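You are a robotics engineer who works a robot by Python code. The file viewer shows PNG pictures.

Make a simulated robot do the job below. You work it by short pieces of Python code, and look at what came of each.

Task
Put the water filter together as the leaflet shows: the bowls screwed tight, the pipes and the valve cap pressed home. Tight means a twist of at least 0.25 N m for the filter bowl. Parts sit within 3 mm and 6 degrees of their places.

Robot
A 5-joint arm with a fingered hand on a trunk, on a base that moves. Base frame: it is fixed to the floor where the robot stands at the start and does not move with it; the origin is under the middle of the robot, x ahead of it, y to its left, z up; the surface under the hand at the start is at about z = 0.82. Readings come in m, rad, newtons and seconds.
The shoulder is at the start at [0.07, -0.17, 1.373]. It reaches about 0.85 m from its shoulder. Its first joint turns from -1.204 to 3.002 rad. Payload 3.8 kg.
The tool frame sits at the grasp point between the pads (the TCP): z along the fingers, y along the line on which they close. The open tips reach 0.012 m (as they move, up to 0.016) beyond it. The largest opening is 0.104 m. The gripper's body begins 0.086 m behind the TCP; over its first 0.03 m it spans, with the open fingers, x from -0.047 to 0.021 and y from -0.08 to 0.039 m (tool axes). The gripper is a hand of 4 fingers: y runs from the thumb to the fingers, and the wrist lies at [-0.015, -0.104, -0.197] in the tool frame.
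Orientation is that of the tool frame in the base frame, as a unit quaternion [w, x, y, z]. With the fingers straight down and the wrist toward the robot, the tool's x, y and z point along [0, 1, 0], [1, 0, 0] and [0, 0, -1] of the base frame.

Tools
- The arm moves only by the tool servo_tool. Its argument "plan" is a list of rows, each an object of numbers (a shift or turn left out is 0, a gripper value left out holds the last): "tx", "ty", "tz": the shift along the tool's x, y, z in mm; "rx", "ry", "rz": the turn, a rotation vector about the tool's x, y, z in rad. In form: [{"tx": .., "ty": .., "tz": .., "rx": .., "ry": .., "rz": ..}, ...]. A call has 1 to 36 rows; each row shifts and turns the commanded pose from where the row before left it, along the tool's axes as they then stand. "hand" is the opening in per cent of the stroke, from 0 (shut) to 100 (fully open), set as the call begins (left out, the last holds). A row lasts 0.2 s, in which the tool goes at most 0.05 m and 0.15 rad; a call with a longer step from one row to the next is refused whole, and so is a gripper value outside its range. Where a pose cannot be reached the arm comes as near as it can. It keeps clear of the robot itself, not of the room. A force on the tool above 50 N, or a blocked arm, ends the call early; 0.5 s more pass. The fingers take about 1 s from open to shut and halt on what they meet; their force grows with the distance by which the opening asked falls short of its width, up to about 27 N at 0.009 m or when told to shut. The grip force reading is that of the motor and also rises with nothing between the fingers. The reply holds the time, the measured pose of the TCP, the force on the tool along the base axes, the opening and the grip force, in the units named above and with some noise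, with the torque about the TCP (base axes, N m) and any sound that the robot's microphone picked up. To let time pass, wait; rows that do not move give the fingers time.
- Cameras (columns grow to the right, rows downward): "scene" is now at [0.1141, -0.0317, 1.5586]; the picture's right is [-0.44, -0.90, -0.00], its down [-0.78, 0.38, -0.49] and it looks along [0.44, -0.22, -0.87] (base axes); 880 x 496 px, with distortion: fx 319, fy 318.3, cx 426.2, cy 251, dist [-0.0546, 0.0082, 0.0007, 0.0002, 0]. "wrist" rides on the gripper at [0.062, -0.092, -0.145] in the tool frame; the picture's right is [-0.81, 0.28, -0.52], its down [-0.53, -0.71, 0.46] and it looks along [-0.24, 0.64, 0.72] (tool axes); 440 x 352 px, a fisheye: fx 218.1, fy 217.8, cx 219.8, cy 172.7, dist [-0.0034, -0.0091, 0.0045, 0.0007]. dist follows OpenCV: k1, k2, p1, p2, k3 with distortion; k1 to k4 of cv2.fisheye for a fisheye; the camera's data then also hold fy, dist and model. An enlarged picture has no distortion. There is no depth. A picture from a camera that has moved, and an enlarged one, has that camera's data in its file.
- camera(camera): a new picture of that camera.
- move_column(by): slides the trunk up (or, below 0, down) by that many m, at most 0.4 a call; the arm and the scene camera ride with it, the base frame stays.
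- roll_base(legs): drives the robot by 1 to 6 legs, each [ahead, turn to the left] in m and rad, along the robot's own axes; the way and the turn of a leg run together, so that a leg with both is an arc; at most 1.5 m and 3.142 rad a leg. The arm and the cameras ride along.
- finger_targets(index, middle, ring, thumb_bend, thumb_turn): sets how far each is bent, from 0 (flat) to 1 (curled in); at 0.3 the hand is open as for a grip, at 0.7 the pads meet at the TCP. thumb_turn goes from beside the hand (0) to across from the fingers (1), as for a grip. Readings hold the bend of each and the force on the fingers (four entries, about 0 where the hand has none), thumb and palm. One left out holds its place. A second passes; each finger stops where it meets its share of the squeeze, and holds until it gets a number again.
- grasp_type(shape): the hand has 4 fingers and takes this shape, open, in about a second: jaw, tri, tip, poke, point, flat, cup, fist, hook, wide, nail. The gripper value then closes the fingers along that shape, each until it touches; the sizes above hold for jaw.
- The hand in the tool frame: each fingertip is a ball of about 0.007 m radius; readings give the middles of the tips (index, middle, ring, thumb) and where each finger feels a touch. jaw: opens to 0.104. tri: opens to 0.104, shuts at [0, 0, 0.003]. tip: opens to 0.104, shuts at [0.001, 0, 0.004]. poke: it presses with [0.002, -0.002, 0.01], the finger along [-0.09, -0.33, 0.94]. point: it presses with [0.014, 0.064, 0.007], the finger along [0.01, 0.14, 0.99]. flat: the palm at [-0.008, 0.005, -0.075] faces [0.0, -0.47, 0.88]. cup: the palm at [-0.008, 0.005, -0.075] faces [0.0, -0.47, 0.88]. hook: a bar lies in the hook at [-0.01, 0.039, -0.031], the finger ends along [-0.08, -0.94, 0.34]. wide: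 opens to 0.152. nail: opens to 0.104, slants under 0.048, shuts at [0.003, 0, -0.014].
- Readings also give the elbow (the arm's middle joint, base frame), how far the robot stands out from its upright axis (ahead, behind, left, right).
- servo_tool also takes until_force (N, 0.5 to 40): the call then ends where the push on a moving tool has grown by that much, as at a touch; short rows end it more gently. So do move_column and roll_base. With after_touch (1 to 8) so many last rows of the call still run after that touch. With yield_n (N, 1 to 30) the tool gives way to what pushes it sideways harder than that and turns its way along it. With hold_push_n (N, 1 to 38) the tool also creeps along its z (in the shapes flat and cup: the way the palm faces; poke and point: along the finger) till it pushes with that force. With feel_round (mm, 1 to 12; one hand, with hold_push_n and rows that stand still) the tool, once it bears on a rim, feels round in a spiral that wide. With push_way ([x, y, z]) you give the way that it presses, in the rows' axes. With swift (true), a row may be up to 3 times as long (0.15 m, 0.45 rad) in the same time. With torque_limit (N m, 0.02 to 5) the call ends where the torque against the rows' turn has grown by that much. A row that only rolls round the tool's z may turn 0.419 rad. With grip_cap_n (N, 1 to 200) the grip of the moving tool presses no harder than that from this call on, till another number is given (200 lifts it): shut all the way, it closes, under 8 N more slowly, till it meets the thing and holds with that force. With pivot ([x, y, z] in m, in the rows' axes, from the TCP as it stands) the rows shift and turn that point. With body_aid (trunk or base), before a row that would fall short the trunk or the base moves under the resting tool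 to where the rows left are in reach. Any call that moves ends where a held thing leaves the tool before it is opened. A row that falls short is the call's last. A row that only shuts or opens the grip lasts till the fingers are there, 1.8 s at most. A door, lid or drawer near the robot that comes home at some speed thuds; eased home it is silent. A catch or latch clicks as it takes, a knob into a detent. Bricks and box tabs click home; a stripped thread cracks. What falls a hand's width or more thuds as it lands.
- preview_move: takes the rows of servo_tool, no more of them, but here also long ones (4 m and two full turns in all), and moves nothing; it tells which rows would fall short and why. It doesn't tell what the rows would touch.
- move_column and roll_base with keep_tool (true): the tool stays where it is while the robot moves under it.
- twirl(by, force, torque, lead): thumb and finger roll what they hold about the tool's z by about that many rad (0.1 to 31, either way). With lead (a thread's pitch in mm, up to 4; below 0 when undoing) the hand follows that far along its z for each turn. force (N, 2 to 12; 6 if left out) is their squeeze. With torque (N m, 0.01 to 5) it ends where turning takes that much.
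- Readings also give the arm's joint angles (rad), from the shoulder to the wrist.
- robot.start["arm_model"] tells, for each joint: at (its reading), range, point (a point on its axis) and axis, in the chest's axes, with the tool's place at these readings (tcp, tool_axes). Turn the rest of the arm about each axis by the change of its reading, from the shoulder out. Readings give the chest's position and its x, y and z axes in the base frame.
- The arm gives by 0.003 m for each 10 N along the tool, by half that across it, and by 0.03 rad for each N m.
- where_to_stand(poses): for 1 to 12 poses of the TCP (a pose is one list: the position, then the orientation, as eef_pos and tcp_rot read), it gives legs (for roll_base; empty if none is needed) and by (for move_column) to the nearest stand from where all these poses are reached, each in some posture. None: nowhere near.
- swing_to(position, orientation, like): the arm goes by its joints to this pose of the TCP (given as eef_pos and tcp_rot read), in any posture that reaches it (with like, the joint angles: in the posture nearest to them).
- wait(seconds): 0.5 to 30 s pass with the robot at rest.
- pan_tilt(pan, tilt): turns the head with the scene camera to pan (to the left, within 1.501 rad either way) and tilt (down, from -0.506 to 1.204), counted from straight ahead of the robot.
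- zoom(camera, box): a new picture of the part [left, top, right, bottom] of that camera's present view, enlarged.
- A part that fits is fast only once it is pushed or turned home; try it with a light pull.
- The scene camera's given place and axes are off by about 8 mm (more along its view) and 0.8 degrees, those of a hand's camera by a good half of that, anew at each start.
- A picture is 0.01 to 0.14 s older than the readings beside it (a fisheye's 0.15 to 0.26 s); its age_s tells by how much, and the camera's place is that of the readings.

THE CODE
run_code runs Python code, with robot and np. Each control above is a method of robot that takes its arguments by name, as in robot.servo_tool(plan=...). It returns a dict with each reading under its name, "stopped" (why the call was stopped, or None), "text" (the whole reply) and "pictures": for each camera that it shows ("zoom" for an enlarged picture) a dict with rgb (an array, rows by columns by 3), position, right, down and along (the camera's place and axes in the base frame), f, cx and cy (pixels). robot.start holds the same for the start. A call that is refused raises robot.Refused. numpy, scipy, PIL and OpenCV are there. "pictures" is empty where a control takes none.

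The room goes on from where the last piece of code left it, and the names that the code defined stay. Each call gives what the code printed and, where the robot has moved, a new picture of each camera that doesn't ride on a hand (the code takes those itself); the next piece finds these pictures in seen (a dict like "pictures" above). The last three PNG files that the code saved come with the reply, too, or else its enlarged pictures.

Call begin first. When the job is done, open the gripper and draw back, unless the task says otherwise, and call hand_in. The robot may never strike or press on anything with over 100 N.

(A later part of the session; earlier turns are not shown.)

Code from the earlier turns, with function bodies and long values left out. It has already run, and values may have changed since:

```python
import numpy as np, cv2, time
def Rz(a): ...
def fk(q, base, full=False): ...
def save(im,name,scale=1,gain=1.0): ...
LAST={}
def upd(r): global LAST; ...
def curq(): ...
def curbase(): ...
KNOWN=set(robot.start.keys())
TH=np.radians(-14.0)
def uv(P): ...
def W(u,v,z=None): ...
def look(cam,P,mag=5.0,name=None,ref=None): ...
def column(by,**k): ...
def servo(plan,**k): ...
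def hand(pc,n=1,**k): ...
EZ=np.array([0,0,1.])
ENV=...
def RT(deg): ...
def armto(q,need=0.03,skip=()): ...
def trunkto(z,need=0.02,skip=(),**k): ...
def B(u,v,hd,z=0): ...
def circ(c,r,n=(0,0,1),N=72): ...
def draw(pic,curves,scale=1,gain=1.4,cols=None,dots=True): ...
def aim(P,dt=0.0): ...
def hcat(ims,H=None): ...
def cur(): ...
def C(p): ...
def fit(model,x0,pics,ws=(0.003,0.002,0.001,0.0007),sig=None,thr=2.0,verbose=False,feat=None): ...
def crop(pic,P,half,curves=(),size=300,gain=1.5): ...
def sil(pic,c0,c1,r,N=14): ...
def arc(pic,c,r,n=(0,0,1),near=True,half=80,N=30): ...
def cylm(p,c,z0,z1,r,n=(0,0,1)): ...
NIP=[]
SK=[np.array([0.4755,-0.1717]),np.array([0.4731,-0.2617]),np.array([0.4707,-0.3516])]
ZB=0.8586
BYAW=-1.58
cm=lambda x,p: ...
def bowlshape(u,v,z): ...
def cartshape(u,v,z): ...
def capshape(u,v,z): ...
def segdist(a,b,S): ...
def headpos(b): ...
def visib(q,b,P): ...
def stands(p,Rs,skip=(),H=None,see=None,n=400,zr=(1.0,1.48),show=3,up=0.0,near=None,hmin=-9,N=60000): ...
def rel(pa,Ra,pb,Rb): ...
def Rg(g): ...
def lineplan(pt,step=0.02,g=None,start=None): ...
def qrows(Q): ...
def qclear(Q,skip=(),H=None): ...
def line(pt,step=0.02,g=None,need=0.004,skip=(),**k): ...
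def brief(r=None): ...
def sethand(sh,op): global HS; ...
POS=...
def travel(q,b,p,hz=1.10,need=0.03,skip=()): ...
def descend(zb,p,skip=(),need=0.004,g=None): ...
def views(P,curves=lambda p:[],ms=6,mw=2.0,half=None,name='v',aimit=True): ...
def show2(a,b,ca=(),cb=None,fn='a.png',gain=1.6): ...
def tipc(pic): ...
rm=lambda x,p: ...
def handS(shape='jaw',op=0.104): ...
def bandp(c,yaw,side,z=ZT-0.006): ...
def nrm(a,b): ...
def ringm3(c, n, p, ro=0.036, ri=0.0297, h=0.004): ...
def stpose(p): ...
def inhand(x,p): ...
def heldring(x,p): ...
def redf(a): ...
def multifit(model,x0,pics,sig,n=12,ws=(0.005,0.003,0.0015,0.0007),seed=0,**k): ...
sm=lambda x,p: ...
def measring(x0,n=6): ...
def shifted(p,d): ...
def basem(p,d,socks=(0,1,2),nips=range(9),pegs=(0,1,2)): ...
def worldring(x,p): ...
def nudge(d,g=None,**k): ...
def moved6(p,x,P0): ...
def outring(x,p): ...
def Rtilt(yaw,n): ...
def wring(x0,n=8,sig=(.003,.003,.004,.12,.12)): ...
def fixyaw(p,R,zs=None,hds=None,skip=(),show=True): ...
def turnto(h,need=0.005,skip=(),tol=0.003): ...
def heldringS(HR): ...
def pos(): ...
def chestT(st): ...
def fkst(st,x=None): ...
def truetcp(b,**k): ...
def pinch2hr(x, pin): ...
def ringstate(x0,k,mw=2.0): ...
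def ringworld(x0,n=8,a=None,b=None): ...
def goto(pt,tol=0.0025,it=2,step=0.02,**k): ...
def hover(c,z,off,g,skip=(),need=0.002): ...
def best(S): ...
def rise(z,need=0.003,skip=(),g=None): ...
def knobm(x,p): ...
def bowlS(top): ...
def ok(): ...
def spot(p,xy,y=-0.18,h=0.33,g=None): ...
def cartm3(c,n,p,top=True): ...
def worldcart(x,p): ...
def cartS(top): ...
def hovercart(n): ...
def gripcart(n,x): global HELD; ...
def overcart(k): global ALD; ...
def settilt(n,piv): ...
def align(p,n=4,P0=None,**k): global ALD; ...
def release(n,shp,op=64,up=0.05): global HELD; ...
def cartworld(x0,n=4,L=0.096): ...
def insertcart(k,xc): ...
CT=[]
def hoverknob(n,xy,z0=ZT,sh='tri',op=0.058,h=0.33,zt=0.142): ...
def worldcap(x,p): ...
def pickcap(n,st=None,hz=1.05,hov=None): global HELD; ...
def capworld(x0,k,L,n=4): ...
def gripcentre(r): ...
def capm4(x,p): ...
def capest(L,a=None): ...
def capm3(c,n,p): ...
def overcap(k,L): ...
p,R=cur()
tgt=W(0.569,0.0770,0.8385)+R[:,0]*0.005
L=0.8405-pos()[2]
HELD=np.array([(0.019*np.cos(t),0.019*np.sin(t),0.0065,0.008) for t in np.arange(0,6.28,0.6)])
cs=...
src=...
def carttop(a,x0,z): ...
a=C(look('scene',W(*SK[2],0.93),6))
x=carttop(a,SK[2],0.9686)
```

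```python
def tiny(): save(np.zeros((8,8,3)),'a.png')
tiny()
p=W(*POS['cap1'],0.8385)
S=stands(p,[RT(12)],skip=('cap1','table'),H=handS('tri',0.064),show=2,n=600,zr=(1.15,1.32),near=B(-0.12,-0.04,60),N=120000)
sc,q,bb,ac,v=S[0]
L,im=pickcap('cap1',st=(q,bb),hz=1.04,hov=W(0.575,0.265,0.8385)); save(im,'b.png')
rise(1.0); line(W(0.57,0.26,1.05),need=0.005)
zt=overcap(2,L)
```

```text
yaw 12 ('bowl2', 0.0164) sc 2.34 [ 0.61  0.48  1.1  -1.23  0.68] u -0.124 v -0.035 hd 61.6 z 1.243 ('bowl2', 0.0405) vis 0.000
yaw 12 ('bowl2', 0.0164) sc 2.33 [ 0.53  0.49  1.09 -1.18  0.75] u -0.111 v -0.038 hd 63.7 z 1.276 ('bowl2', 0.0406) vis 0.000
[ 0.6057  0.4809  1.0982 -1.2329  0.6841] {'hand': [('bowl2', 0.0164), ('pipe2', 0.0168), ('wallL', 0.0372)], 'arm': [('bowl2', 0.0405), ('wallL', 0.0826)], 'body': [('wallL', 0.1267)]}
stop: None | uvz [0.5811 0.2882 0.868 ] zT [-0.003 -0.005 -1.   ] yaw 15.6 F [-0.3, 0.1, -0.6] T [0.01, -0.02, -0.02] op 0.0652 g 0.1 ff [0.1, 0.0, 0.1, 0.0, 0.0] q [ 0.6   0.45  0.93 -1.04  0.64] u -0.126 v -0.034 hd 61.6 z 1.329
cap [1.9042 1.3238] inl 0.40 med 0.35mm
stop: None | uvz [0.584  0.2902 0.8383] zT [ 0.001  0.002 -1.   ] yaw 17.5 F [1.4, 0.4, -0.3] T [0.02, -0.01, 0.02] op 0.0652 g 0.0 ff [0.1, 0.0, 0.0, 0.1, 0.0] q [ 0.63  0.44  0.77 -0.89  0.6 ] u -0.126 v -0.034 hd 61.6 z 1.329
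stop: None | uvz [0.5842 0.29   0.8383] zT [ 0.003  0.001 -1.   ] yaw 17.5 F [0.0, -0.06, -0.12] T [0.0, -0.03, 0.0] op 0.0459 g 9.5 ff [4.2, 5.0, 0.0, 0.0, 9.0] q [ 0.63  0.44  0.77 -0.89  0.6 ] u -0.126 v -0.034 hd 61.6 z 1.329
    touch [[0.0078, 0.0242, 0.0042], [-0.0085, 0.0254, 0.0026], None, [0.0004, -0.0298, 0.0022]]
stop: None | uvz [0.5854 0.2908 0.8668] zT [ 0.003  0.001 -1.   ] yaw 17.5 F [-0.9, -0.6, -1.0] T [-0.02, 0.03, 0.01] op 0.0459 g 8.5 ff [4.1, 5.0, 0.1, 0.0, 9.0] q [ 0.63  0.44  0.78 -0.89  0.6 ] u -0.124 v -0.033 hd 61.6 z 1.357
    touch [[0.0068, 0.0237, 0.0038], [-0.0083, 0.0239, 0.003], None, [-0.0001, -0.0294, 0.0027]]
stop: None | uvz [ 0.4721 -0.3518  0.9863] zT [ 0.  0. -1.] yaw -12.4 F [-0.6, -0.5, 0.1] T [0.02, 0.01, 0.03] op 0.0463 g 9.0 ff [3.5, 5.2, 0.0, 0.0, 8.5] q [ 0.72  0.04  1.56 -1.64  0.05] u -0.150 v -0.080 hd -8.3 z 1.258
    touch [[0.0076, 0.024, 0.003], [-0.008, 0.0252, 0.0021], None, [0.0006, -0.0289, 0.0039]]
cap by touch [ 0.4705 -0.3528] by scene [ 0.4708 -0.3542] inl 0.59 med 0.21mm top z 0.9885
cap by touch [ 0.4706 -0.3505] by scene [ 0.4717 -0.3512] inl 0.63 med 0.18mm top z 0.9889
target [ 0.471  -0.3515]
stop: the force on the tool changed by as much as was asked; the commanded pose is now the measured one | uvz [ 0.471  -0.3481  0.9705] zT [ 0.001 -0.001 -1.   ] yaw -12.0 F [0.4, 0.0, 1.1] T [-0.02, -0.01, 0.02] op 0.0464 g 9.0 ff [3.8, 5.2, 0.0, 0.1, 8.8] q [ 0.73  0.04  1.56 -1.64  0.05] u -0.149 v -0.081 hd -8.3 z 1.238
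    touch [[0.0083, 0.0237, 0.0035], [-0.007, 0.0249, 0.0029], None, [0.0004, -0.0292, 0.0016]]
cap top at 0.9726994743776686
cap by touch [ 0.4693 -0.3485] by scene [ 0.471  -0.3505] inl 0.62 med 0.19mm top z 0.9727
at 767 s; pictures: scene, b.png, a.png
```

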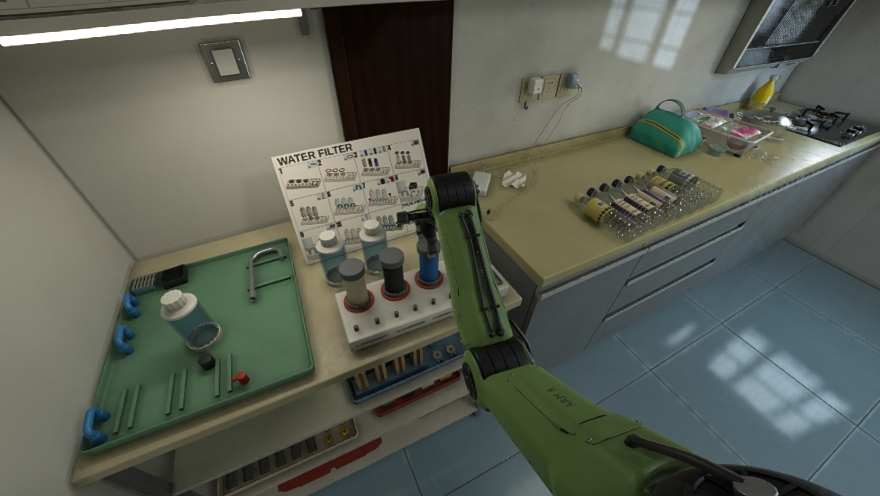

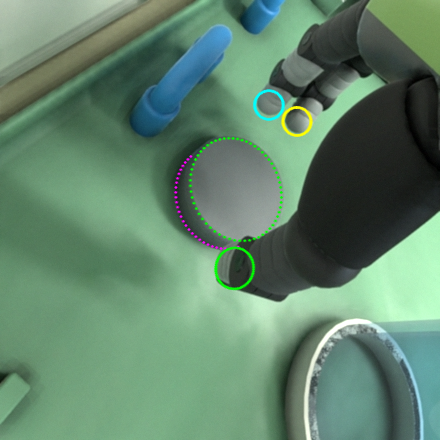

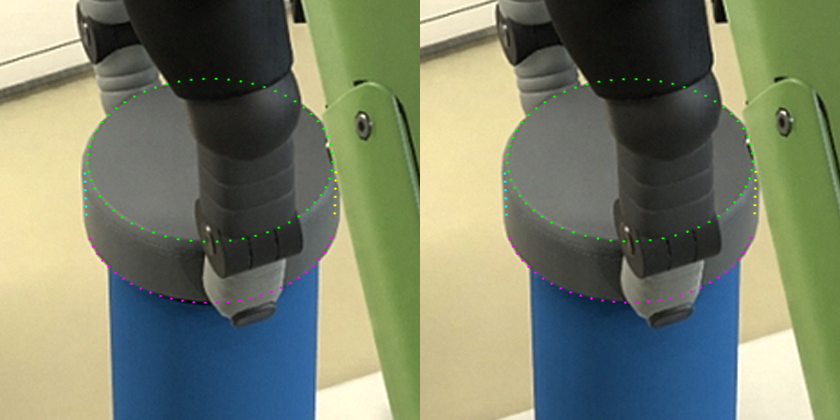

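```python
release('cap1',capshape(*CT[2],0.956),op=64,up=0.04); rise(1.08); line(W(0.42,-0.52,1.12),need=0.02)
trunkto(1.47); aim(W(*SK[1],0.92)); a1=C(look('scene',W(*SK[1],0.92),5,'chk1'))
armto([1.2,0.6,1.3,-1.6,0.3]); brief()
trunkto(1.05,need=0.05); aim(W(*SK[1],0.92)); a2=C(look('scene',W(*SK[1],0.92),3.6,'chk2')); brief()
cs=[]
for k in range(3):
    x=multifit(lambda x,p:capm4([*x[:3],x[5],0.0267,0.0158,*x[3:5]],p),[*SK[k],0.972,0,0,0.0259],[a1,a2],[.001,.001,.0005,.01,.01,.0002],n=4,ws=(0.002,0.001,0.0006),thr=1.2); print('cap',k,((x[:2]-SK[k])*1000).round(1),x[2:],fit.info)
    y=multifit(lambda x,p:sil(p,W(*x[:2],0.882),W(*(x[:2]+0.065*x[2:]),0.947),0.0229,30),[*SK[k],0,0],[a1,a2],[.001,.001,.005,.005],n=3,ws=(0.002,0.001,0.0006)); print('  cart',((y[:2]-SK[k])*1000).round(1),y[2:],fit.info)
save(a2,'a.png',1.2,1.6)
```

```text
stop: None | uvz [ 0.4212 -0.6842  1.4588] zT [ 0.235 -0.224 -0.946] yaw -51.4 F [-0.3, -0.4, -0.1] T [-0.02, 0.01, 0.01] op 0.0673 g 0.0 ff [0.0, 0.0, 0.1, 0.1, 0.0] q [ 1.2  0.6  1.3 -1.6  0.3] u -0.150 v -0.080 hd -8.3 z 1.470
stop: None | uvz [ 0.4211 -0.6839  1.0395] zT [ 0.237 -0.226 -0.945] yaw -51.2 F [-0.2, 0.7, 0.4] T [0.0, -0.03, 0.02] op 0.0673 g 0.1 ff [0.0, 0.1, 0.1, 0.0, 0.0] q [ 1.2  0.6  1.3 -1.6  0.3] u -0.151 v -0.080 hd -8.3 z 1.051
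cap 0 [-0.4 -1. ] [ 0.9733 -0.0087  0.0062  0.0257] inl 0.69 med 0.22mm
  cart [-1.1 -0. ] [-0.0054  0.001 ] inl 0.78 med 0.08mm
cap 1 [-0.4 -0.7] [ 0.9722 -0.0076 -0.023   0.0266] inl 0.68 med 0.19mm
  cart [ 2.3 -0.5] [0.0019 0.0003] inl 0.86 med 0.05mm
cap 2 [-0.3  0.7] [ 0.9724 -0.003  -0.0127  0.0268] inl 0.65 med 0.20mm
  cart [ 1.7 -0.6] [ 0.0056 -0.0021] inl 0.89 med 0.06mm
at 786 s; pictures: scene, a.png
```

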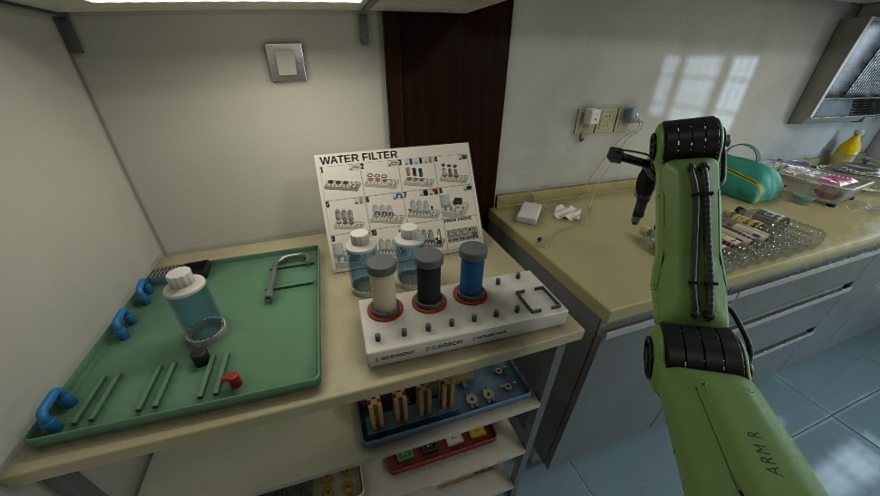

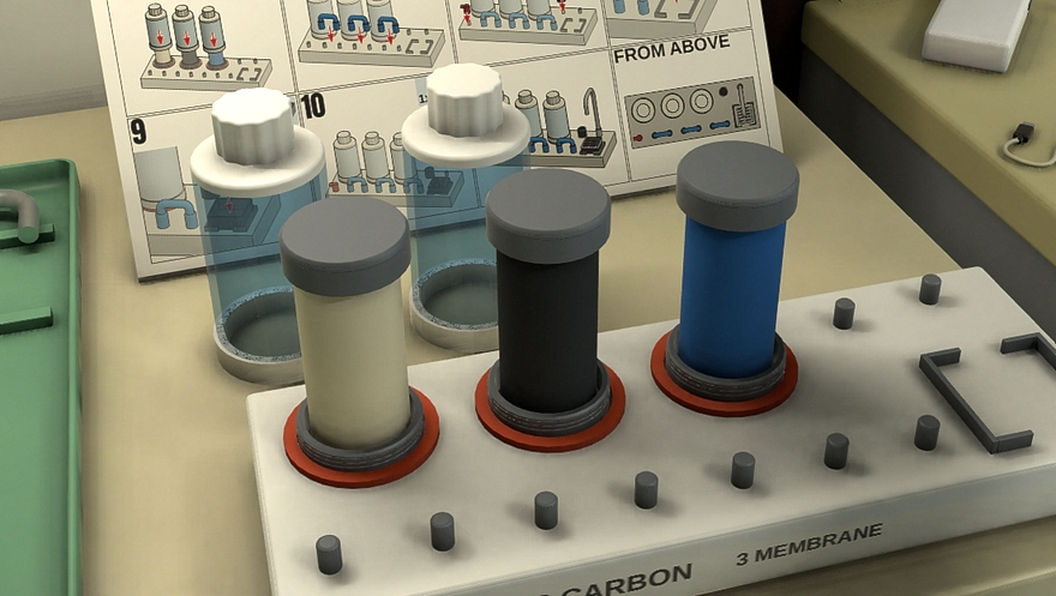

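```python
def bm(x,p):
    c=W(x[0],x[1],0.8195); return [arc(p,c,x[2],half=85),arc(p,c+EZ*x[3],x[2],half=70),arc(p,c+EZ*x[5],x[6],half=80),circ(c+EZ*x[7],x[8],N=48)]+sil(p,c+EZ*0.025,c+EZ*0.11,x[4],24)
for n in ('bowl1','bowl3'):
    x=multifit(bm,[*POS[n],0.0355,0.014,0.034,0.118,0.0345,0.1495,0.019],[a1,a2],[.002,.002,.0005,.001,.0005,.002,.0005,.001,.0003],n=6,ws=(0.003,0.0015,0.0006)); print(n,x,fit.info); POS[n]=tuple(x[:2]); ENV[n]=bowlshape(*x[:2],0.8195)
    if n=='bowl1': im0=[crop(p,W(*x[:2],0.895),0.09,bm(x,p),440,1.6) for p in (a1,a2)]
trunkto(1.30,need=0.05)
XY=(-0.11,-0.08)
x,im=hoverknob('bowl1',XY,z0=0.8195,op=0.052)
save(hcat(im0+[im]),'a.png')
```

```text
bowl1 [ 0.6088 -0.149   0.0359  0.0136  0.0339  0.1152  0.0337  0.1485  0.019 ] inl 0.70 med 0.10mm
bowl3 [ 0.6041 -0.2572  0.0361  0.0136  0.0339  0.1153  0.0338  0.1484  0.0192] inl 0.69 med 0.14mm
{'hand': [('bowl3', 0.0572), ('cap3', 0.0584), ('cream', 0.0631)], 'arm': [('cap3', 0.0962), ('cream', 0.1017)], 'body': [('table', 0.148)]}
stop: None | uvz [ 0.6092 -0.1505  0.9925] zT [-0.003 -0.005 -1.   ] yaw 6.3 F [-0.2, -0.7, 0.2] T [0.0, 0.02, 0.01] op 0.0515 g 0.0 ff [0.0, 0.0, 0.0, 0.0, 0.1] q [ 0.77  0.03  1.23 -1.35  0.04] u -0.112 v -0.087 hd 9.1 z 1.323
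knob [0.1664 1.2586] inl 0.44 med 0.30mm
at 800 s; pictures: scene, a.png
```

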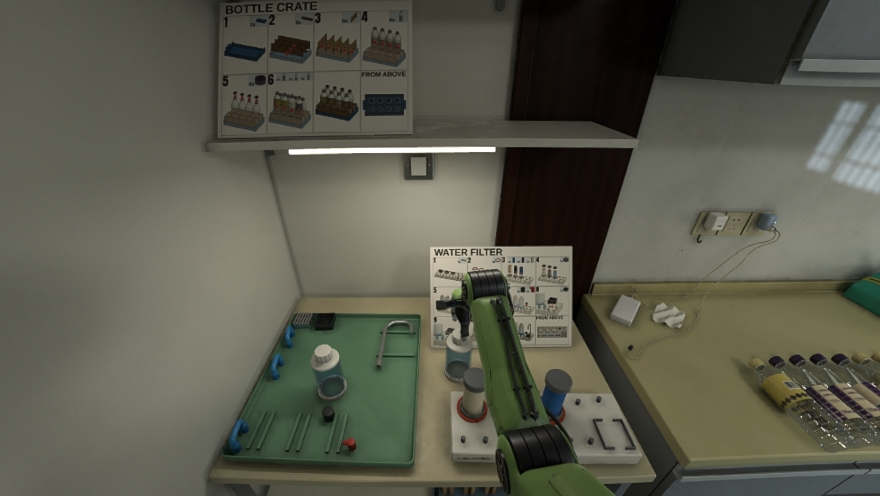

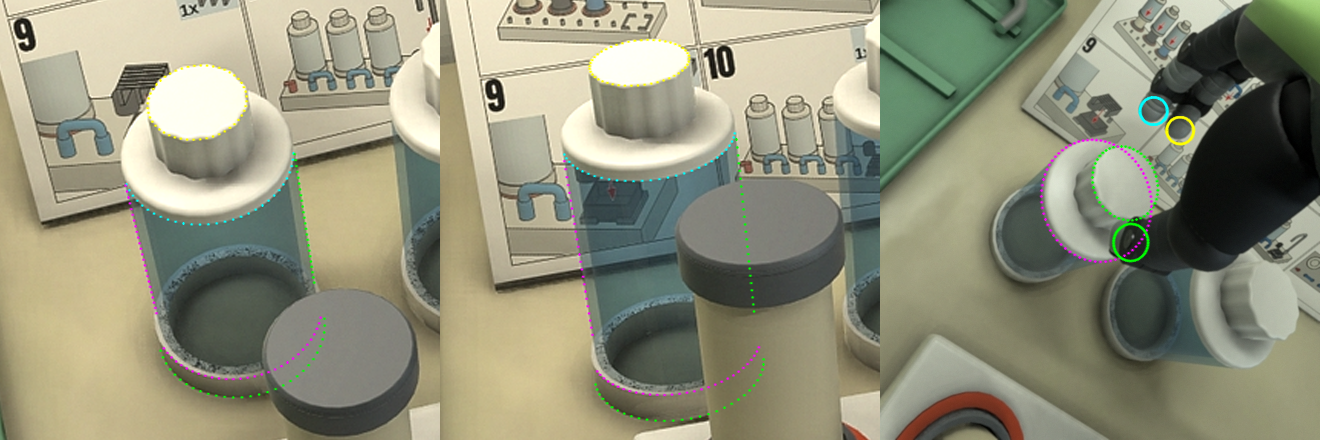

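```python
src=r'''
def bowlm3(c,n,p,knob=True):
    o=[arc(p,c,0.036,n,True,85,40),arc(p,c+n*0.0136,0.036,n,True,70),arc(p,c+n*0.1152,0.0337,n,True,80)]+sil(p,c+n*0.025,c+n*0.11,0.0339,24)
    return o+([circ(c+n*0.1485,0.019,n,48)] if knob else [])
def worldbowl(x,p): return bowlm3(W(*x[:3]),Rz(TH)@nrm(x[3],x[4]),p)
def bowlest(L,tilt=(0,0),free=True):
    c=gripcentre(0.0185); P=uv(cur()[0]+cur()[1][:,:2]@c); z=P[2]-L
    a=C(look('scene',W(P[0],P[1],z+0.07),4.2,'v_s')); b=C(look('wrist',W(P[0],P[1],z+0.09),1.9,'v_w'))
    # the knob's place comes from the touches and the wrist view, the foot's from the scene view
    def m(x,p):
        cs=worldbowl([x[0],x[1],z,x[2],x[3]],p)
        return cs if p['cam']=='wrist' else cs[:-1]
    x0=[P[0]-tilt[0]*L,P[1]-tilt[1]*L,*tilt]
    xs=multifit(m,x0,[a],[.0015,.0015,.008,.008],n=4,ws=(0.003,0.0015,0.0006)); i1=fit.info
    xw=multifit(m,x0,[b],[.0015,.0015,.008,.008],n=4,ws=(0.003,0.0015,0.0006))
    print('knob by touch',P[:2],'z %.4f'%z,'| scene',xs,i1,'| wrist',xw,fit.info)
    return np.r_[xs[:2],z,xs[2:]],hcat([crop(a,W(P[0],P[1],z+0.06),0.11,m(xs,a),480,1.5),draw(b,m(xw,b),1.0,1.3)],480)
def pickbowl(n,x,z0):
    global HELD
    line(W(x[0],x[1],z0+0.1415),skip=(n,)); servo([{}]*6,hand=0,grip_cap_n=16); brief(); L=pos()[2]-z0
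    del ENV[n]; HELD=bowlS(-0.007); column(0.03); rise(1.15,need=0.002,skip=('table',)); return L
def overbowl(k,L):
    c=gripcentre(0.0185); p=W(*SK[k],0.983+L); q,b=spot(p,XY,h=0.29); p=p-fk(q,b)[1][:,:2]@c; q,b=spot(p,XY,h=0.29)
    travel(q,b,p,hz=1.16,need=0.02); aim(W(*SK[k],0.98)); descend(b[3],p,need=0.003); brief()
    return bowlest(L)
'''
open('/workdir/lib33.py','w').write(src); exec(src)
L=pickbowl('bowl1',x,0.8195)
XY=(-0.15,-0.08)
xb,im=overbowl(0,L); print(SK[0]); save(im,'a.png')
```

```text
stop: None | uvz [ 0.607  -0.1462  0.9602] zT [ 0.008  0.004 -1.   ] yaw 6.3 F [-0.11, -0.06, 0.13] T [0.03, -0.02, 0.05] op 0.031 g 14.5 ff [6.5, 6.7, 0.0, 0.1, 12.7] q [ 0.73  0.03  1.18 -1.26  0.04] u -0.111 v -0.087 hd 9.1 z 1.323
    touch [[0.0073, 0.0166, 0.004], [-0.0066, 0.019, 0.0033], None, [-0.001, -0.0187, 0.0034]]
stop: None | uvz [ 0.4755 -0.17    1.1232] zT [ 0.    -0.003 -1.   ] yaw 3.8 F [0.3, -0.1, -1.6] T [0.02, -0.03, 0.01] op 0.0303 g 16.4 ff [8.1, 8.5, 0.1, 0.0, 15.1] q [ 0.58  0.05  1.76 -1.69  0.06] u -0.152 v -0.080 hd 8.2 z 1.416
    touch [[0.0075, 0.0176, 0.0043], [-0.0073, 0.0187, 0.0042], None, [-0.0016, -0.0197, 0.0032]]
knob by touch [ 0.4759 -0.171 ] z 0.9825 | scene [ 0.4753 -0.1745  0.0137  0.0046] inl 0.87 med 0.12mm | wrist [ 0.476  -0.1728  0.0116  0.0053] inl 0.57 med 0.21mm
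[ 0.4755 -0.1717]
at 819 s; pictures: scene, a.png
```

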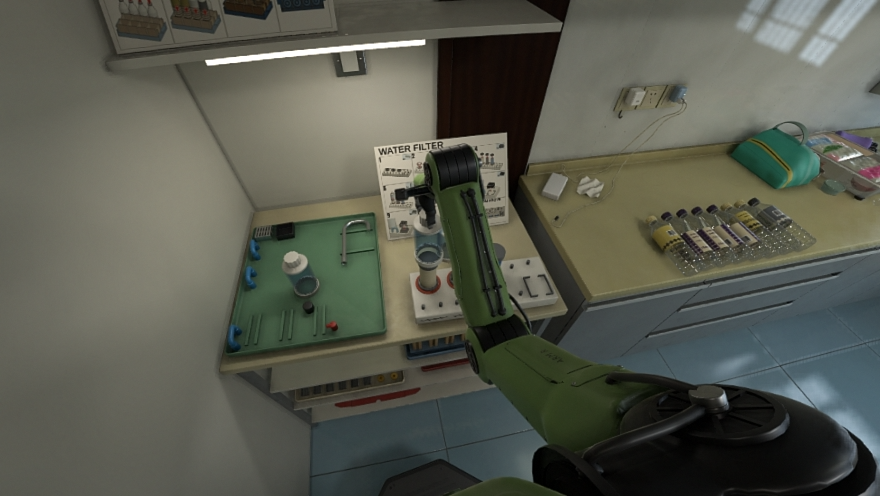

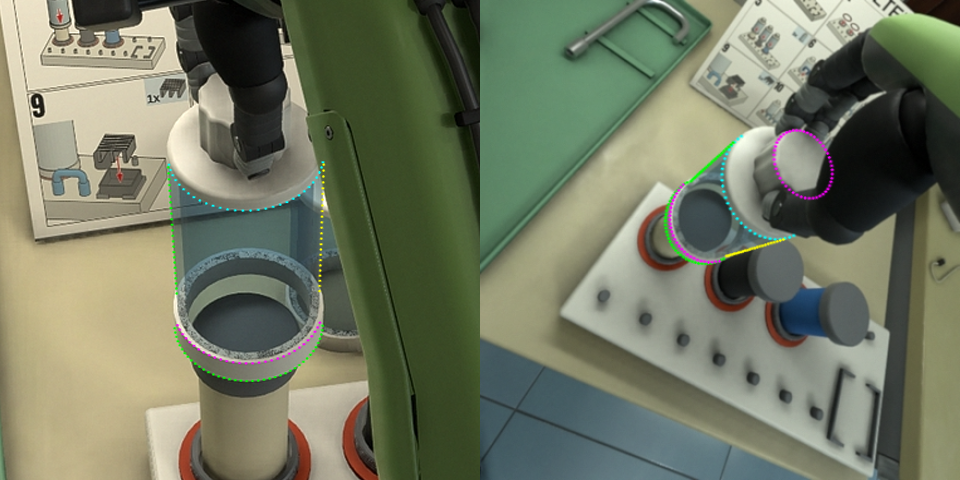

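```python
src=r'''
def lowerbowl(k,xb,L):
    if np.hypot(*xb[3:])>0.008: settilt(xb[3:],xb[:3]); xb,im=bowlest(L)
    nudge([*(SK[k]-xb[:2]),0]); xb,im=bowlest(L)
    if np.linalg.norm(SK[k]-xb[:2])>0.0008: nudge([*(SK[k]-xb[:2]),0])
    column(0.879-xb[2],until_force=2.5); brief(); assert not LAST['stopped']
    xb,im=bowlest(L); print('off',(xb[:2]-SK[k])*1000)
    return xb,im
'''
open('/workdir/lib34.py','w').write(src); exec(src)
xb,im=lowerbowl(0,xb,L); save(im,'a.png')
```

```text
knob by touch [ 0.4736 -0.1732] z 0.9830 | scene [ 0.4744 -0.1767 -0.0063  0.0003] inl 0.87 med 0.09mm | wrist [ 0.4747 -0.1748 -0.0046  0.0004] inl 0.55 med 0.23mm
knob by touch [ 0.4742 -0.1694] z 0.9833 | scene [ 0.4768 -0.1703 -0.0183 -0.0102] inl 0.84 med 0.09mm | wrist [ 0.4737 -0.1686  0.0181 -0.0198] inl 0.40 med 0.33mm
stop: None | uvz [ 0.4715 -0.1701  1.0197] zT [ 0.02  -0.002 -1.   ] yaw 4.3 F [0.1, -0.9, -2.1] T [-0.04, -0.04, 0.01] op 0.0308 g 16.3 ff [7.4, 7.3, 0.0, 0.0, 14.5] q [ 0.56  0.04  1.79 -1.68  0.06] u -0.151 v -0.080 hd 8.2 z 1.313
    touch [[0.0066, 0.0163, 0.0036], [-0.0081, 0.0177, 0.0037], None, [-0.001, -0.0204, 0.0032]]
knob by touch [ 0.471  -0.1721] z 0.8790 | scene [ 0.4716 -0.1719  0.0159 -0.0107] inl 0.59 med 0.16mm | wrist [ 0.4714 -0.1716  0.0188 -0.0127] inl 0.42 med 0.30mm
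off [-3.9374 -0.189 ]
at 828 s; pictures: scene, a.png
```

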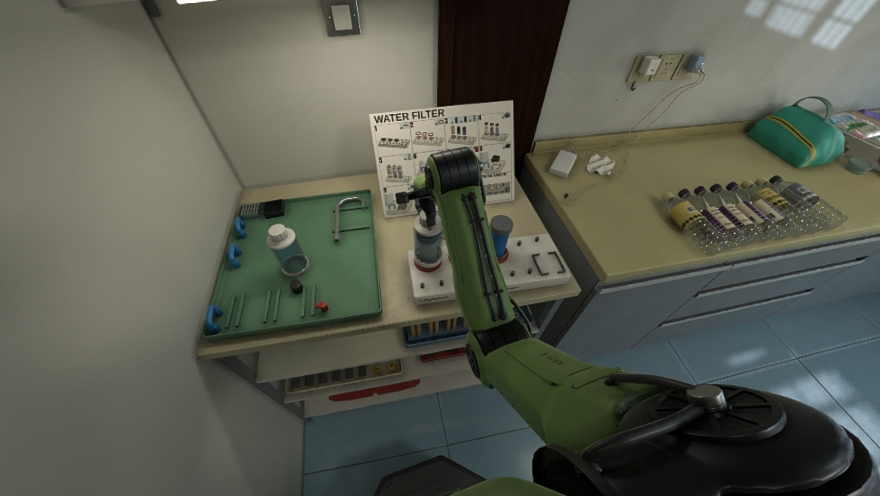

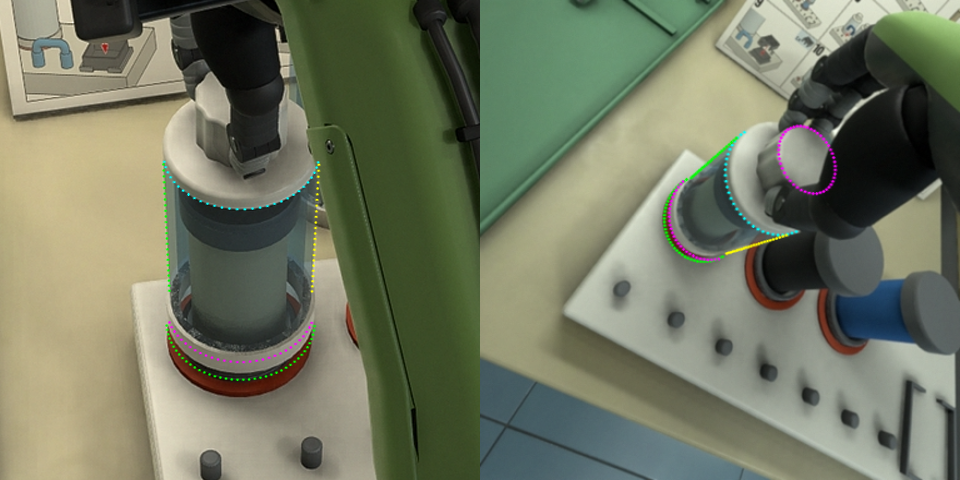

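```python
a=C(look('scene',W(*SK[0],0.93),6,'v_s')); b=C(look('wrist',W(*SK[0],0.90),3.2,'v_w'))
res=[]
for z in (0.877,0.879,0.881):
    m=lambda x,p:worldbowl([x[0],x[1],z,x[2],x[3]],p)[:-1]
    xs=multifit(m,[0.474,-0.1717,0,0],[a],[.002,.001,.01,.008],n=6,ws=(0.002,0.001,0.0006)); print(z,xs,fit.info); res.append(xs)
z=0.879
save(hcat([crop(a,W(*SK[0],0.935),0.085,m(res[1],a),700,1.6),crop(b,W(*SK[0],0.89),0.07,m(res[1],b),700,1.4)]),'a.png')
```

```text
0.877 [ 0.4731 -0.1721  0.0175 -0.0111] inl 0.61 med 0.08mm
0.879 [ 0.4764 -0.1727 -0.0184 -0.0051] inl 0.89 med 0.09mm
0.881 [ 0.475  -0.1725 -0.0214 -0.0049] inl 0.89 med 0.10mm
at 828 s; pictures: a.png
```

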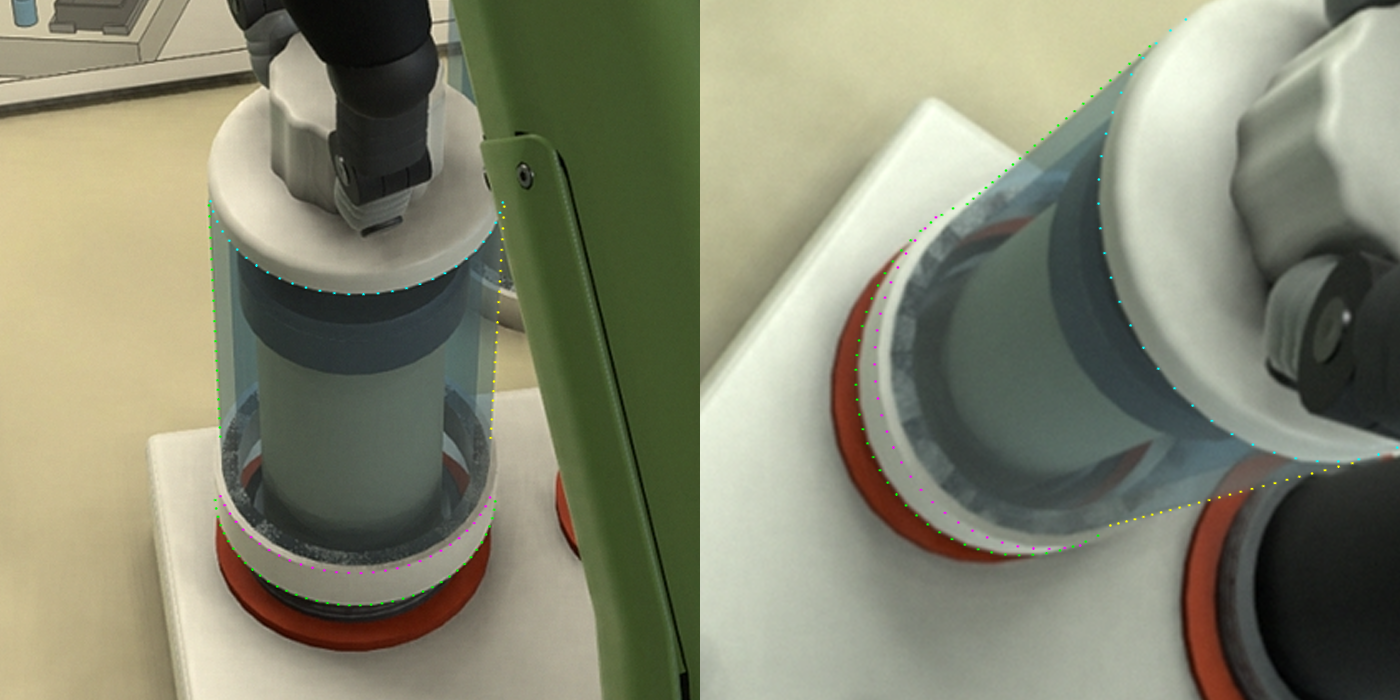

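```python
src=r'''
def bowlest(L,x0=None,z=None):
    P,R=cur()
    if LAST.get('touch'): P=P+R[:,:2]@gripcentre(0.0185)
    P=uv(P); z=P[2]-L if z is None else z; t=-uv(R[:,2])[:2]
    a=C(look('scene',W(P[0],P[1],z+0.06),6,'v_s'))
    m=lambda x,p:worldbowl([x[0],x[1],z,x[2],x[3]],p)[:-1]
    x0=[P[0]-t[0]*L,P[1]-t[1]*L,*t] if x0 is None else x0
    xs=multifit(m,x0,[a],[.0025,.0015,.015,.008],n=9,ws=(0.002,0.001,0.0006))
    print('knob by touch',P[:2],'z %.4f'%z,'| scene',xs,fit.info)
    return np.r_[xs[:2],z,xs[2:]],crop(a,W(P[0],P[1],z+0.06),0.095,m(xs,a),480,1.5)
'''
open('/workdir/lib35.py','w').write(src); exec(src)
p,R=cur(); g=R.T@W(*nrm(-0.018,-0.005)); off=R.T@(W(0.4758,-0.1726,0.8795)-p)
R2=fk(lineplan(p,g=g)[0][-1],curbase())[1]@fk(curq(),curbase())[1].T@R
line(W(*SK[0],0.8795)-R2@off,g=g,need=None); brief()
xb,im=bowlest(L)
if np.linalg.norm(SK[0]-xb[:2])>0.0006: nudge([*(SK[0]-xb[:2]),0])
z0=pos()[2]; column(-0.02,until_force=3); brief(); print('foot at',xb[2]+pos()[2]-z0)
xb,im2=bowlest(L); save(hcat([im,im2]),'a.png')
```

```text
stop: None | uvz [ 0.4748 -0.1677  1.0188] zT [-0.002 -0.006 -1.   ] yaw 4.8 F [0.6, -0.2, -1.6] T [-0.01, -0.01, 0.02] op 0.0304 g 15.7 ff [6.8, 7.7, 0.1, 0.0, 14.5] q [ 0.57  0.04  1.76 -1.69  0.04] u -0.150 v -0.080 hd 8.2 z 1.313
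    touch [[0.0066, 0.0161, 0.0043], [-0.009, 0.0178, 0.0049], None, [-0.0015, -0.0201, 0.0033]]
knob by touch [ 0.4745 -0.1704] z 0.8781 | scene [ 0.4763 -0.1722  0.0019  0.0005] inl 0.90 med 0.07mm
stop: the force on the tool changed by as much as was asked; the commanded pose is now the measured one | uvz [ 0.4738 -0.1671  1.0108] zT [ 0.001 -0.006 -1.   ] yaw 4.8 F [-0.2, 0.7, -0.7] T [0.04, 0.04, -0.03] op 0.0311 g 16.3 ff [7.2, 7.9, 0.1, 0.1, 14.3] q [ 0.58  0.04  1.77 -1.7   0.04] u -0.152 v -0.079 hd 8.2 z 1.300
    touch [[0.0067, 0.0161, 0.0041], [-0.0093, 0.0183, 0.0035], None, [-0.0014, -0.0196, 0.0025]]
foot at 0.8705167601877213
knob by touch [ 0.474  -0.1701] z 0.8701 | scene [ 0.4753 -0.1718  0.0015 -0.0003] inl 0.89 med 0.07mm
at 830 s; pictures: scene, a.png
```

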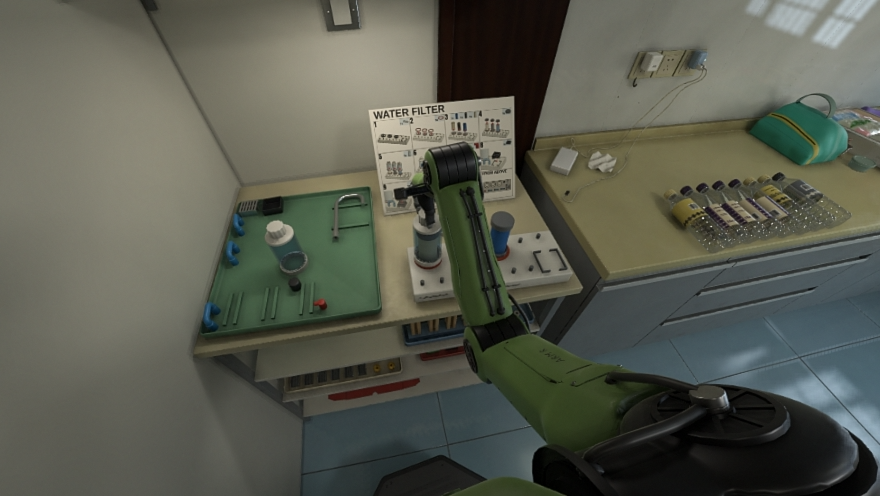

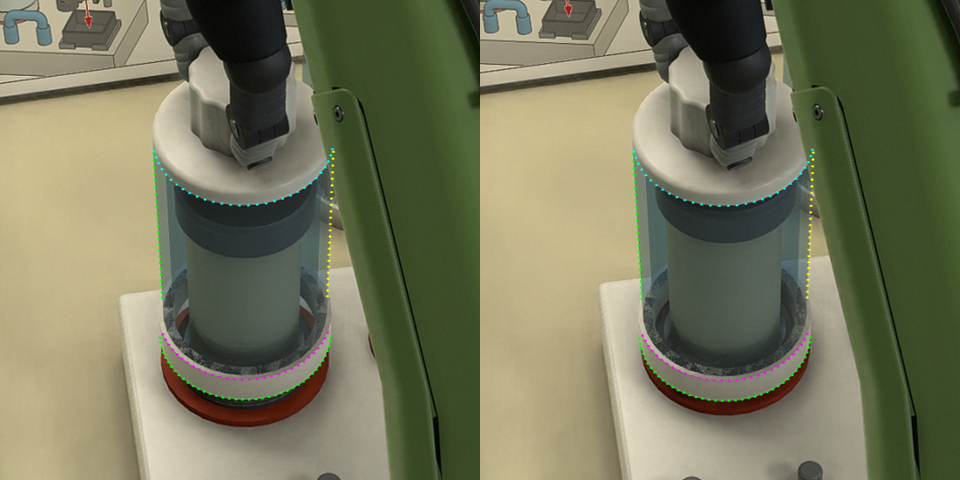

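```python
servo([{}]*5,hold_push_n=2); brief()
hand(52,4); HELD=np.zeros((0,4)); column(0.05); ENV['bowl1']=bowlshape(*SK[0],0.870)
sethand('tip',0.048)
a=C(look('scene',W(*SK[0],0.94),6,'v_s'))
def bowlz(a,k,z0):
    m=lambda x,p:worldbowl([*SK[k],x[0],x[1],x[2]],p)
    x=multifit(m,[z0,0,0],[a],[.002,.008,.005],n=6,ws=(0.002,0.001,0.0006)); print('bowl foot z, tilt',x,fit.info); return x
xz=bowlz(a,0,0.869)
bw=C(look('wrist',W(*SK[0],xz[0]+0.14),2.4)); mk=lambda x,pp:[circ(W(x[0],x[1],xz[0]+0.1485),0.019,N=48),arc(pp,W(x[0],x[1],xz[0]+0.1152),0.0337,half=80)]
x=fit(mk,SK[0],[bw],ws=(0.003,0.0015,0.0007)); print((x-SK[0])*1000,fit.info)
line(W(*x,xz[0]+0.1425),skip=('bowl1','cream','cap3')); brief()
bw2=C(look('wrist',cur()[0],2.6)); save(hcat([draw(bw,mk(x,bw)),draw(bw2,tipc(bw2))]),'a.png')
```

```text
stop: None | uvz [ 0.4738 -0.1669  1.0105] zT [ 0.001 -0.006 -1.   ] yaw 4.9 F [0.21, 0.24, 1.0] T [0.0, 0.02, 0.03] op 0.0313 g 15.8 ff [7.7, 7.8, 0.0, 0.1, 14.4] q [ 0.58  0.04  1.77 -1.7   0.04] u -0.152 v -0.079 hd 8.2 z 1.300
    touch [[0.0067, 0.0159, 0.0035], [-0.0088, 0.0185, 0.0036], None, [-0.0004, -0.0197, 0.0034]]
bowl foot z, tilt [ 0.8704 -0.0001 -0.0018] inl 0.84 med 0.12mm
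[-0.6899  1.7133] inl 0.60 med 0.20mm
stop: None | uvz [ 0.4746 -0.1697  1.0123] zT [ 0.002  0.003 -1.   ] yaw 3.8 F [-0.1, -0.1, -0.6] T [-0.02, 0.02, 0.01] op 0.0474 g 0.1 ff [0.0, 0.0, 0.0, 0.0, 0.0] q [ 0.49  0.04  1.71 -1.55  0.07] u -0.151 v -0.080 hd 8.2 z 1.352
at 838 s; pictures: scene, a.png
```

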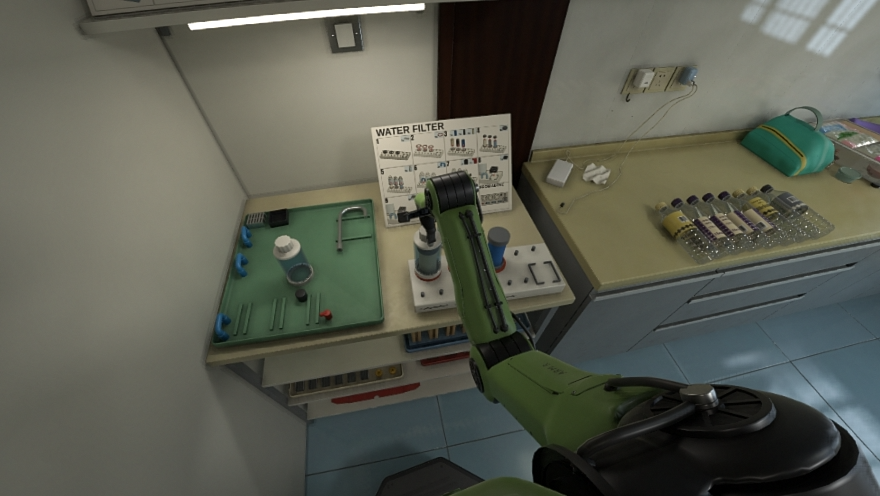

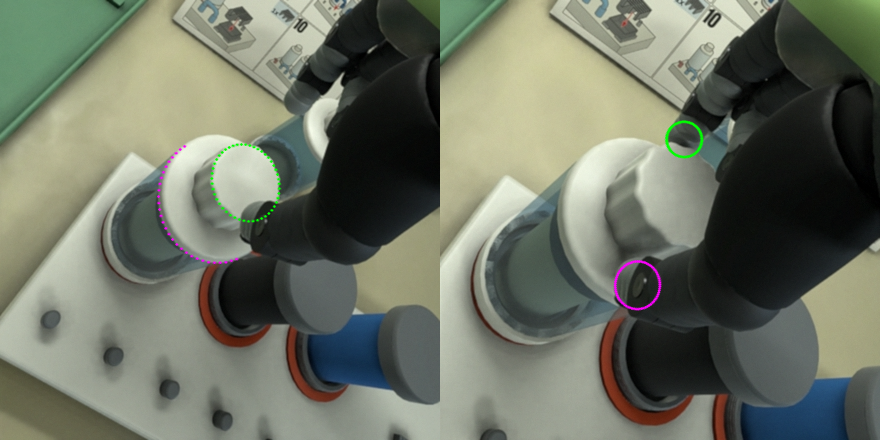

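```python
def twirl(**k):
    r=upd(robot.twirl(**k)); print([l for l in r['text'].split('\n') if l.split(':')[0] not in KNOWN]); brief(); return r
t0=time.time()
r=twirl(by=2.0,force=8,torque=0.3,lead=3); print(LAST['time_s'],time.time()-t0,LAST['fingertips'])
a=C(look('scene',W(*SK[0],0.94),6,'v_s')); xz=bowlz(a,0,xz[0]-0.001)
bw2=C(look('wrist',cur()[0],2.6)); save(hcat([crop(a,W(*SK[0],0.94),0.095,[],440),draw(bw2,tipc(bw2))]),'a.png')
```

```text
['mean force: [-0.05, 0.3, -0.16]', 'fingers rolled: 1.972', 'strokes: 4']
stop: None | uvz [ 0.4744 -0.1697  1.0119] zT [ 0.002  0.003 -1.   ] yaw 3.9 F [-0.05, 0.3, -0.16] T [0.03, 0.02, -0.02] op 0.0391 g 0.2 ff [0.1, 0.1, 0.0, 0.1, 0.0] q [ 0.49  0.04  1.71 -1.55  0.07] u -0.151 v -0.080 hd 8.2 z 1.352
    fingers rolled 1.972
    strokes 4
849.6 20.68467903137207 [[0.0059, 0.0273, 0.0042], [-0.0083, -0.0029, -0.0506], [-0.0245, -0.0068, -0.0589], [-0.0063, -0.0277, 0.0041]]
bowl foot z, tilt [0.8691 0.001  0.0009] inl 0.76 med 0.10mm
at 850 s; pictures: scene, a.png
```

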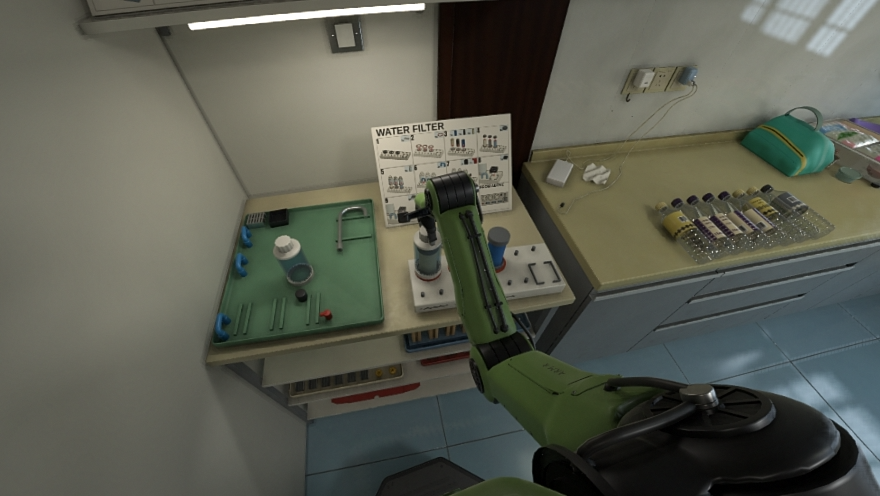

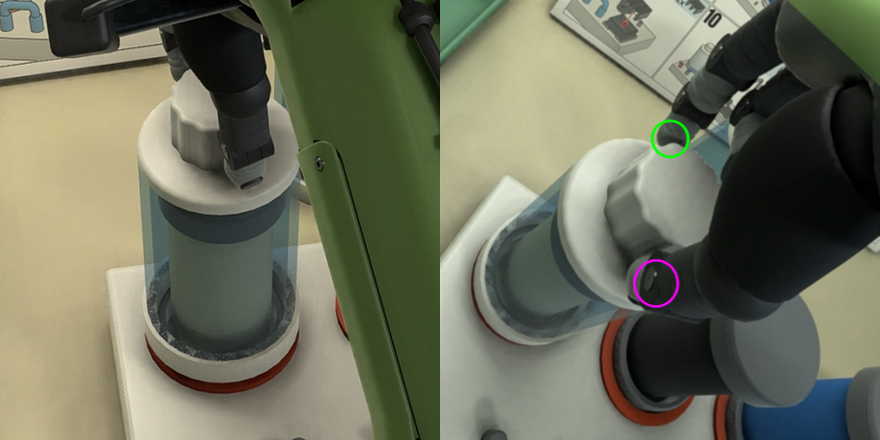

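```python
r=twirl(by=6.0,force=8,torque=0.3,lead=4)
a=C(look('scene',W(*SK[0],0.94),6,'v_s')); xz=bowlz(a,0,xz[0]-0.003)
save(crop(a,W(*SK[0],0.94),0.095,[],440),'a.png')
```

```text
['mean force: [-1.16, 0.06, 0.22]', 'fingers rolled: 6.021', 'strokes: 10']
stop: None | uvz [ 0.4752 -0.1698  1.008 ] zT [ 0.002  0.003 -1.   ] yaw 3.9 F [-1.16, 0.06, 0.22] T [-0.01, 0.01, -0.02] op 0.0339 g 0.0 ff [0.0, 0.0, 0.0, 0.1, 0.1] q [ 0.48  0.04  1.7  -1.54  0.07] u -0.151 v -0.080 hd 8.2 z 1.352
    fingers rolled 6.021
    strokes 10
bowl foot z, tilt [ 0.866   0.0002 -0.0001] inl 0.77 med 0.07mm
at 872 s; pictures: scene, a.png
```

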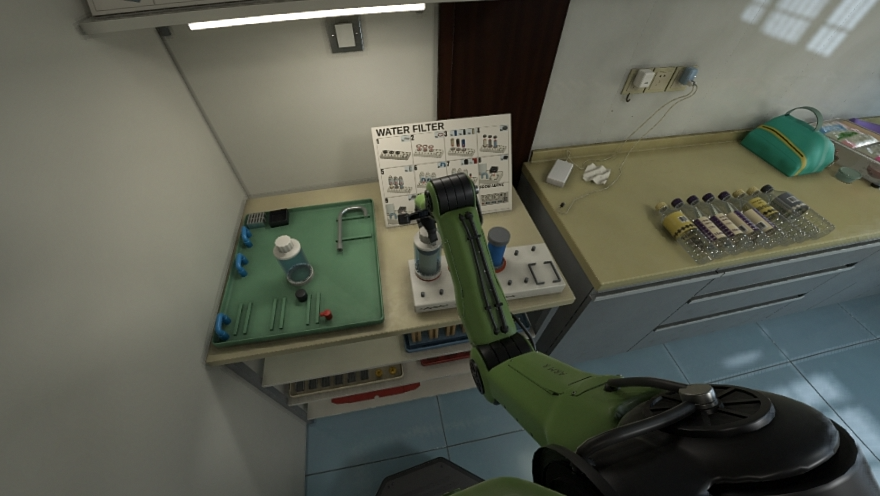

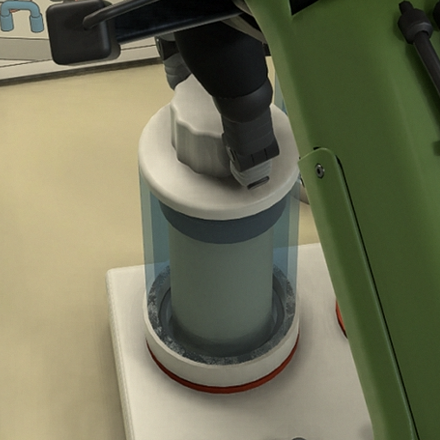

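```python
r=twirl(by=9.0,force=10,torque=0.33,lead=3)
a=C(look('scene',W(*SK[0],0.94),6,'v_s')); xz=bowlz(a,0,0.863)
save(crop(a,W(*SK[0],0.94),0.095,[],440),'a.png')
```

```text
['mean force: [0.85, 0.12, 0.1]', 'touch: [[-0.0011, 0.0219, 0.0039], -, -, [0.0002, -0.0176, 0.0028]]', 'fingers rolled: 7.278', 'strokes: 11']
stop: the wrist has no room to roll | uvz [ 0.4752 -0.1697  1.0048] zT [ 0.003  0.    -1.   ] yaw 3.8 F [0.85, 0.12, 0.1] T [0.01, 0.0, 0.05] op 0.0351 g 9.7 ff [9.1, 0.1, 0.1, 0.0, 8.0] q [ 0.48  0.04  1.7  -1.53  0.07] u -0.151 v -0.080 hd 8.2 z 1.352
    touch [[-0.0011, 0.0219, 0.0039], None, None, [0.0002, -0.0176, 0.0028]]
    fingers rolled 7.278
    strokes 11
bowl foot z, tilt [ 0.8644  0.0097 -0.006 ] inl 0.29 med 0.24mm
at 903 s; pictures: scene, a.png
```

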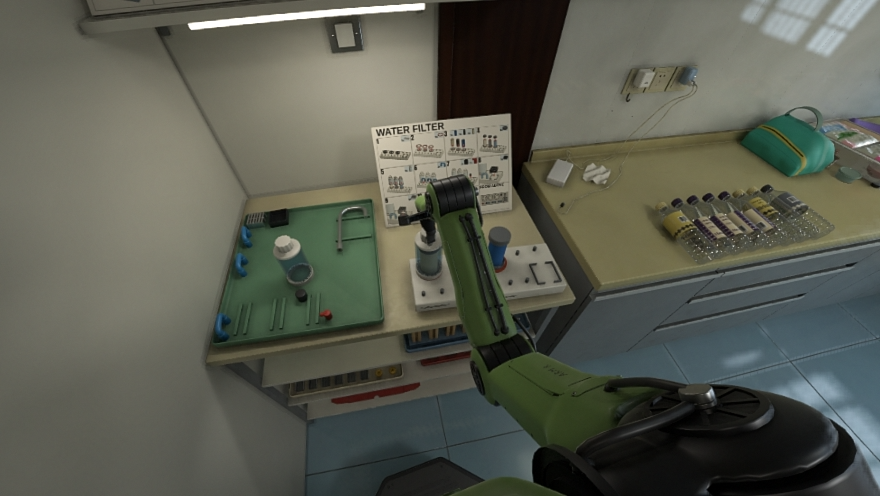

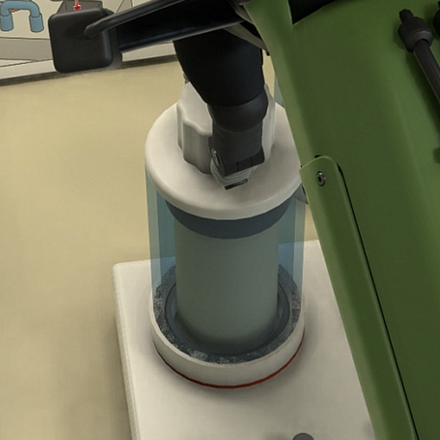

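```python
src=r'''
SK0=[s.copy() for s in SK] if 'SK0' not in globals() else SK0
NIP0=[n[:2].copy() for n in NIP] if 'NIP0' not in globals() else NIP0
BC=np.array([0.44,-0.32]); BPOSE=np.zeros(3) if 'BPOSE' not in globals() else BPOSE
def onbase(P,x=None):
    x=BPOSE if x is None else x
    return BC+x[:2]+Rz(x[2])[:2,:2]@(np.array(P)-BC)
def setbase(x):
    global BPOSE,SK,NIP,BYAW
    old=BPOSE.copy(); BPOSE=np.array(x); SK=[onbase(s) for s in SK0]; NIP=[onbase(n) for n in NIP0]; BYAW=-1.58+np.degrees(x[2])
    for n,Ls in ENV.items():
        if n in ONBASE:
            new=[]
            for s in Ls:
                if s[0]=='cyl': c=np.array(s[1:3])
                else: c=np.array([(s[1]+s[2])/2,(s[3]+s[4])/2])
                d=onbase(BC+Rz(-old[2])[:2,:2]@(c-BC-old[:2]))-c
                new.append(('cyl',*(c+d),*s[3:]) if s[0]=='cyl' else ('box',s[1]+d[0],s[2]+d[0],s[3]+d[1],s[4]+d[1],s[5],s[6]))
            ENV[n]=new
def findbase(ps,nips=range(9),n=6,wide=1.0):
    m=lambda x,p:[c for k in nips for c in cylm(p,W(*onbase(NIP0[k],x)),ZB,0.8713,0.00485)]
    x=multifit(m,BPOSE,ps,np.array([.002,.002,.012])*wide,n=n,ws=(0.004,0.002,0.001,0.0006)); print('base: du %.1f dv %.1f mm, yaw %.2f deg'%(x[0]*1e3,x[1]*1e3,np.degrees(x[2])),fit.info)
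    return x,m
ONBASE={'fbase','socks','nips','frame','ringA','ringB','ringC','cream','black','blue','cap1','cap2','cap3','bowl1'}
'''
open('/workdir/lib36.py','w').write(src); exec(src)
hand(50,4); column(0.05)
a=C(look('scene',W(0.43,-0.31,0.87),3.6,'v_s'))
x,m=findbase([a],n=12,wide=2); save(draw(a,m(x,a),1.2,1.3),'a.png')
```

```text
base: du 0.8 dv -2.7 mm, yaw -0.55 deg inl 0.70 med 0.07mm
at 906 s; pictures: scene, a.png
```

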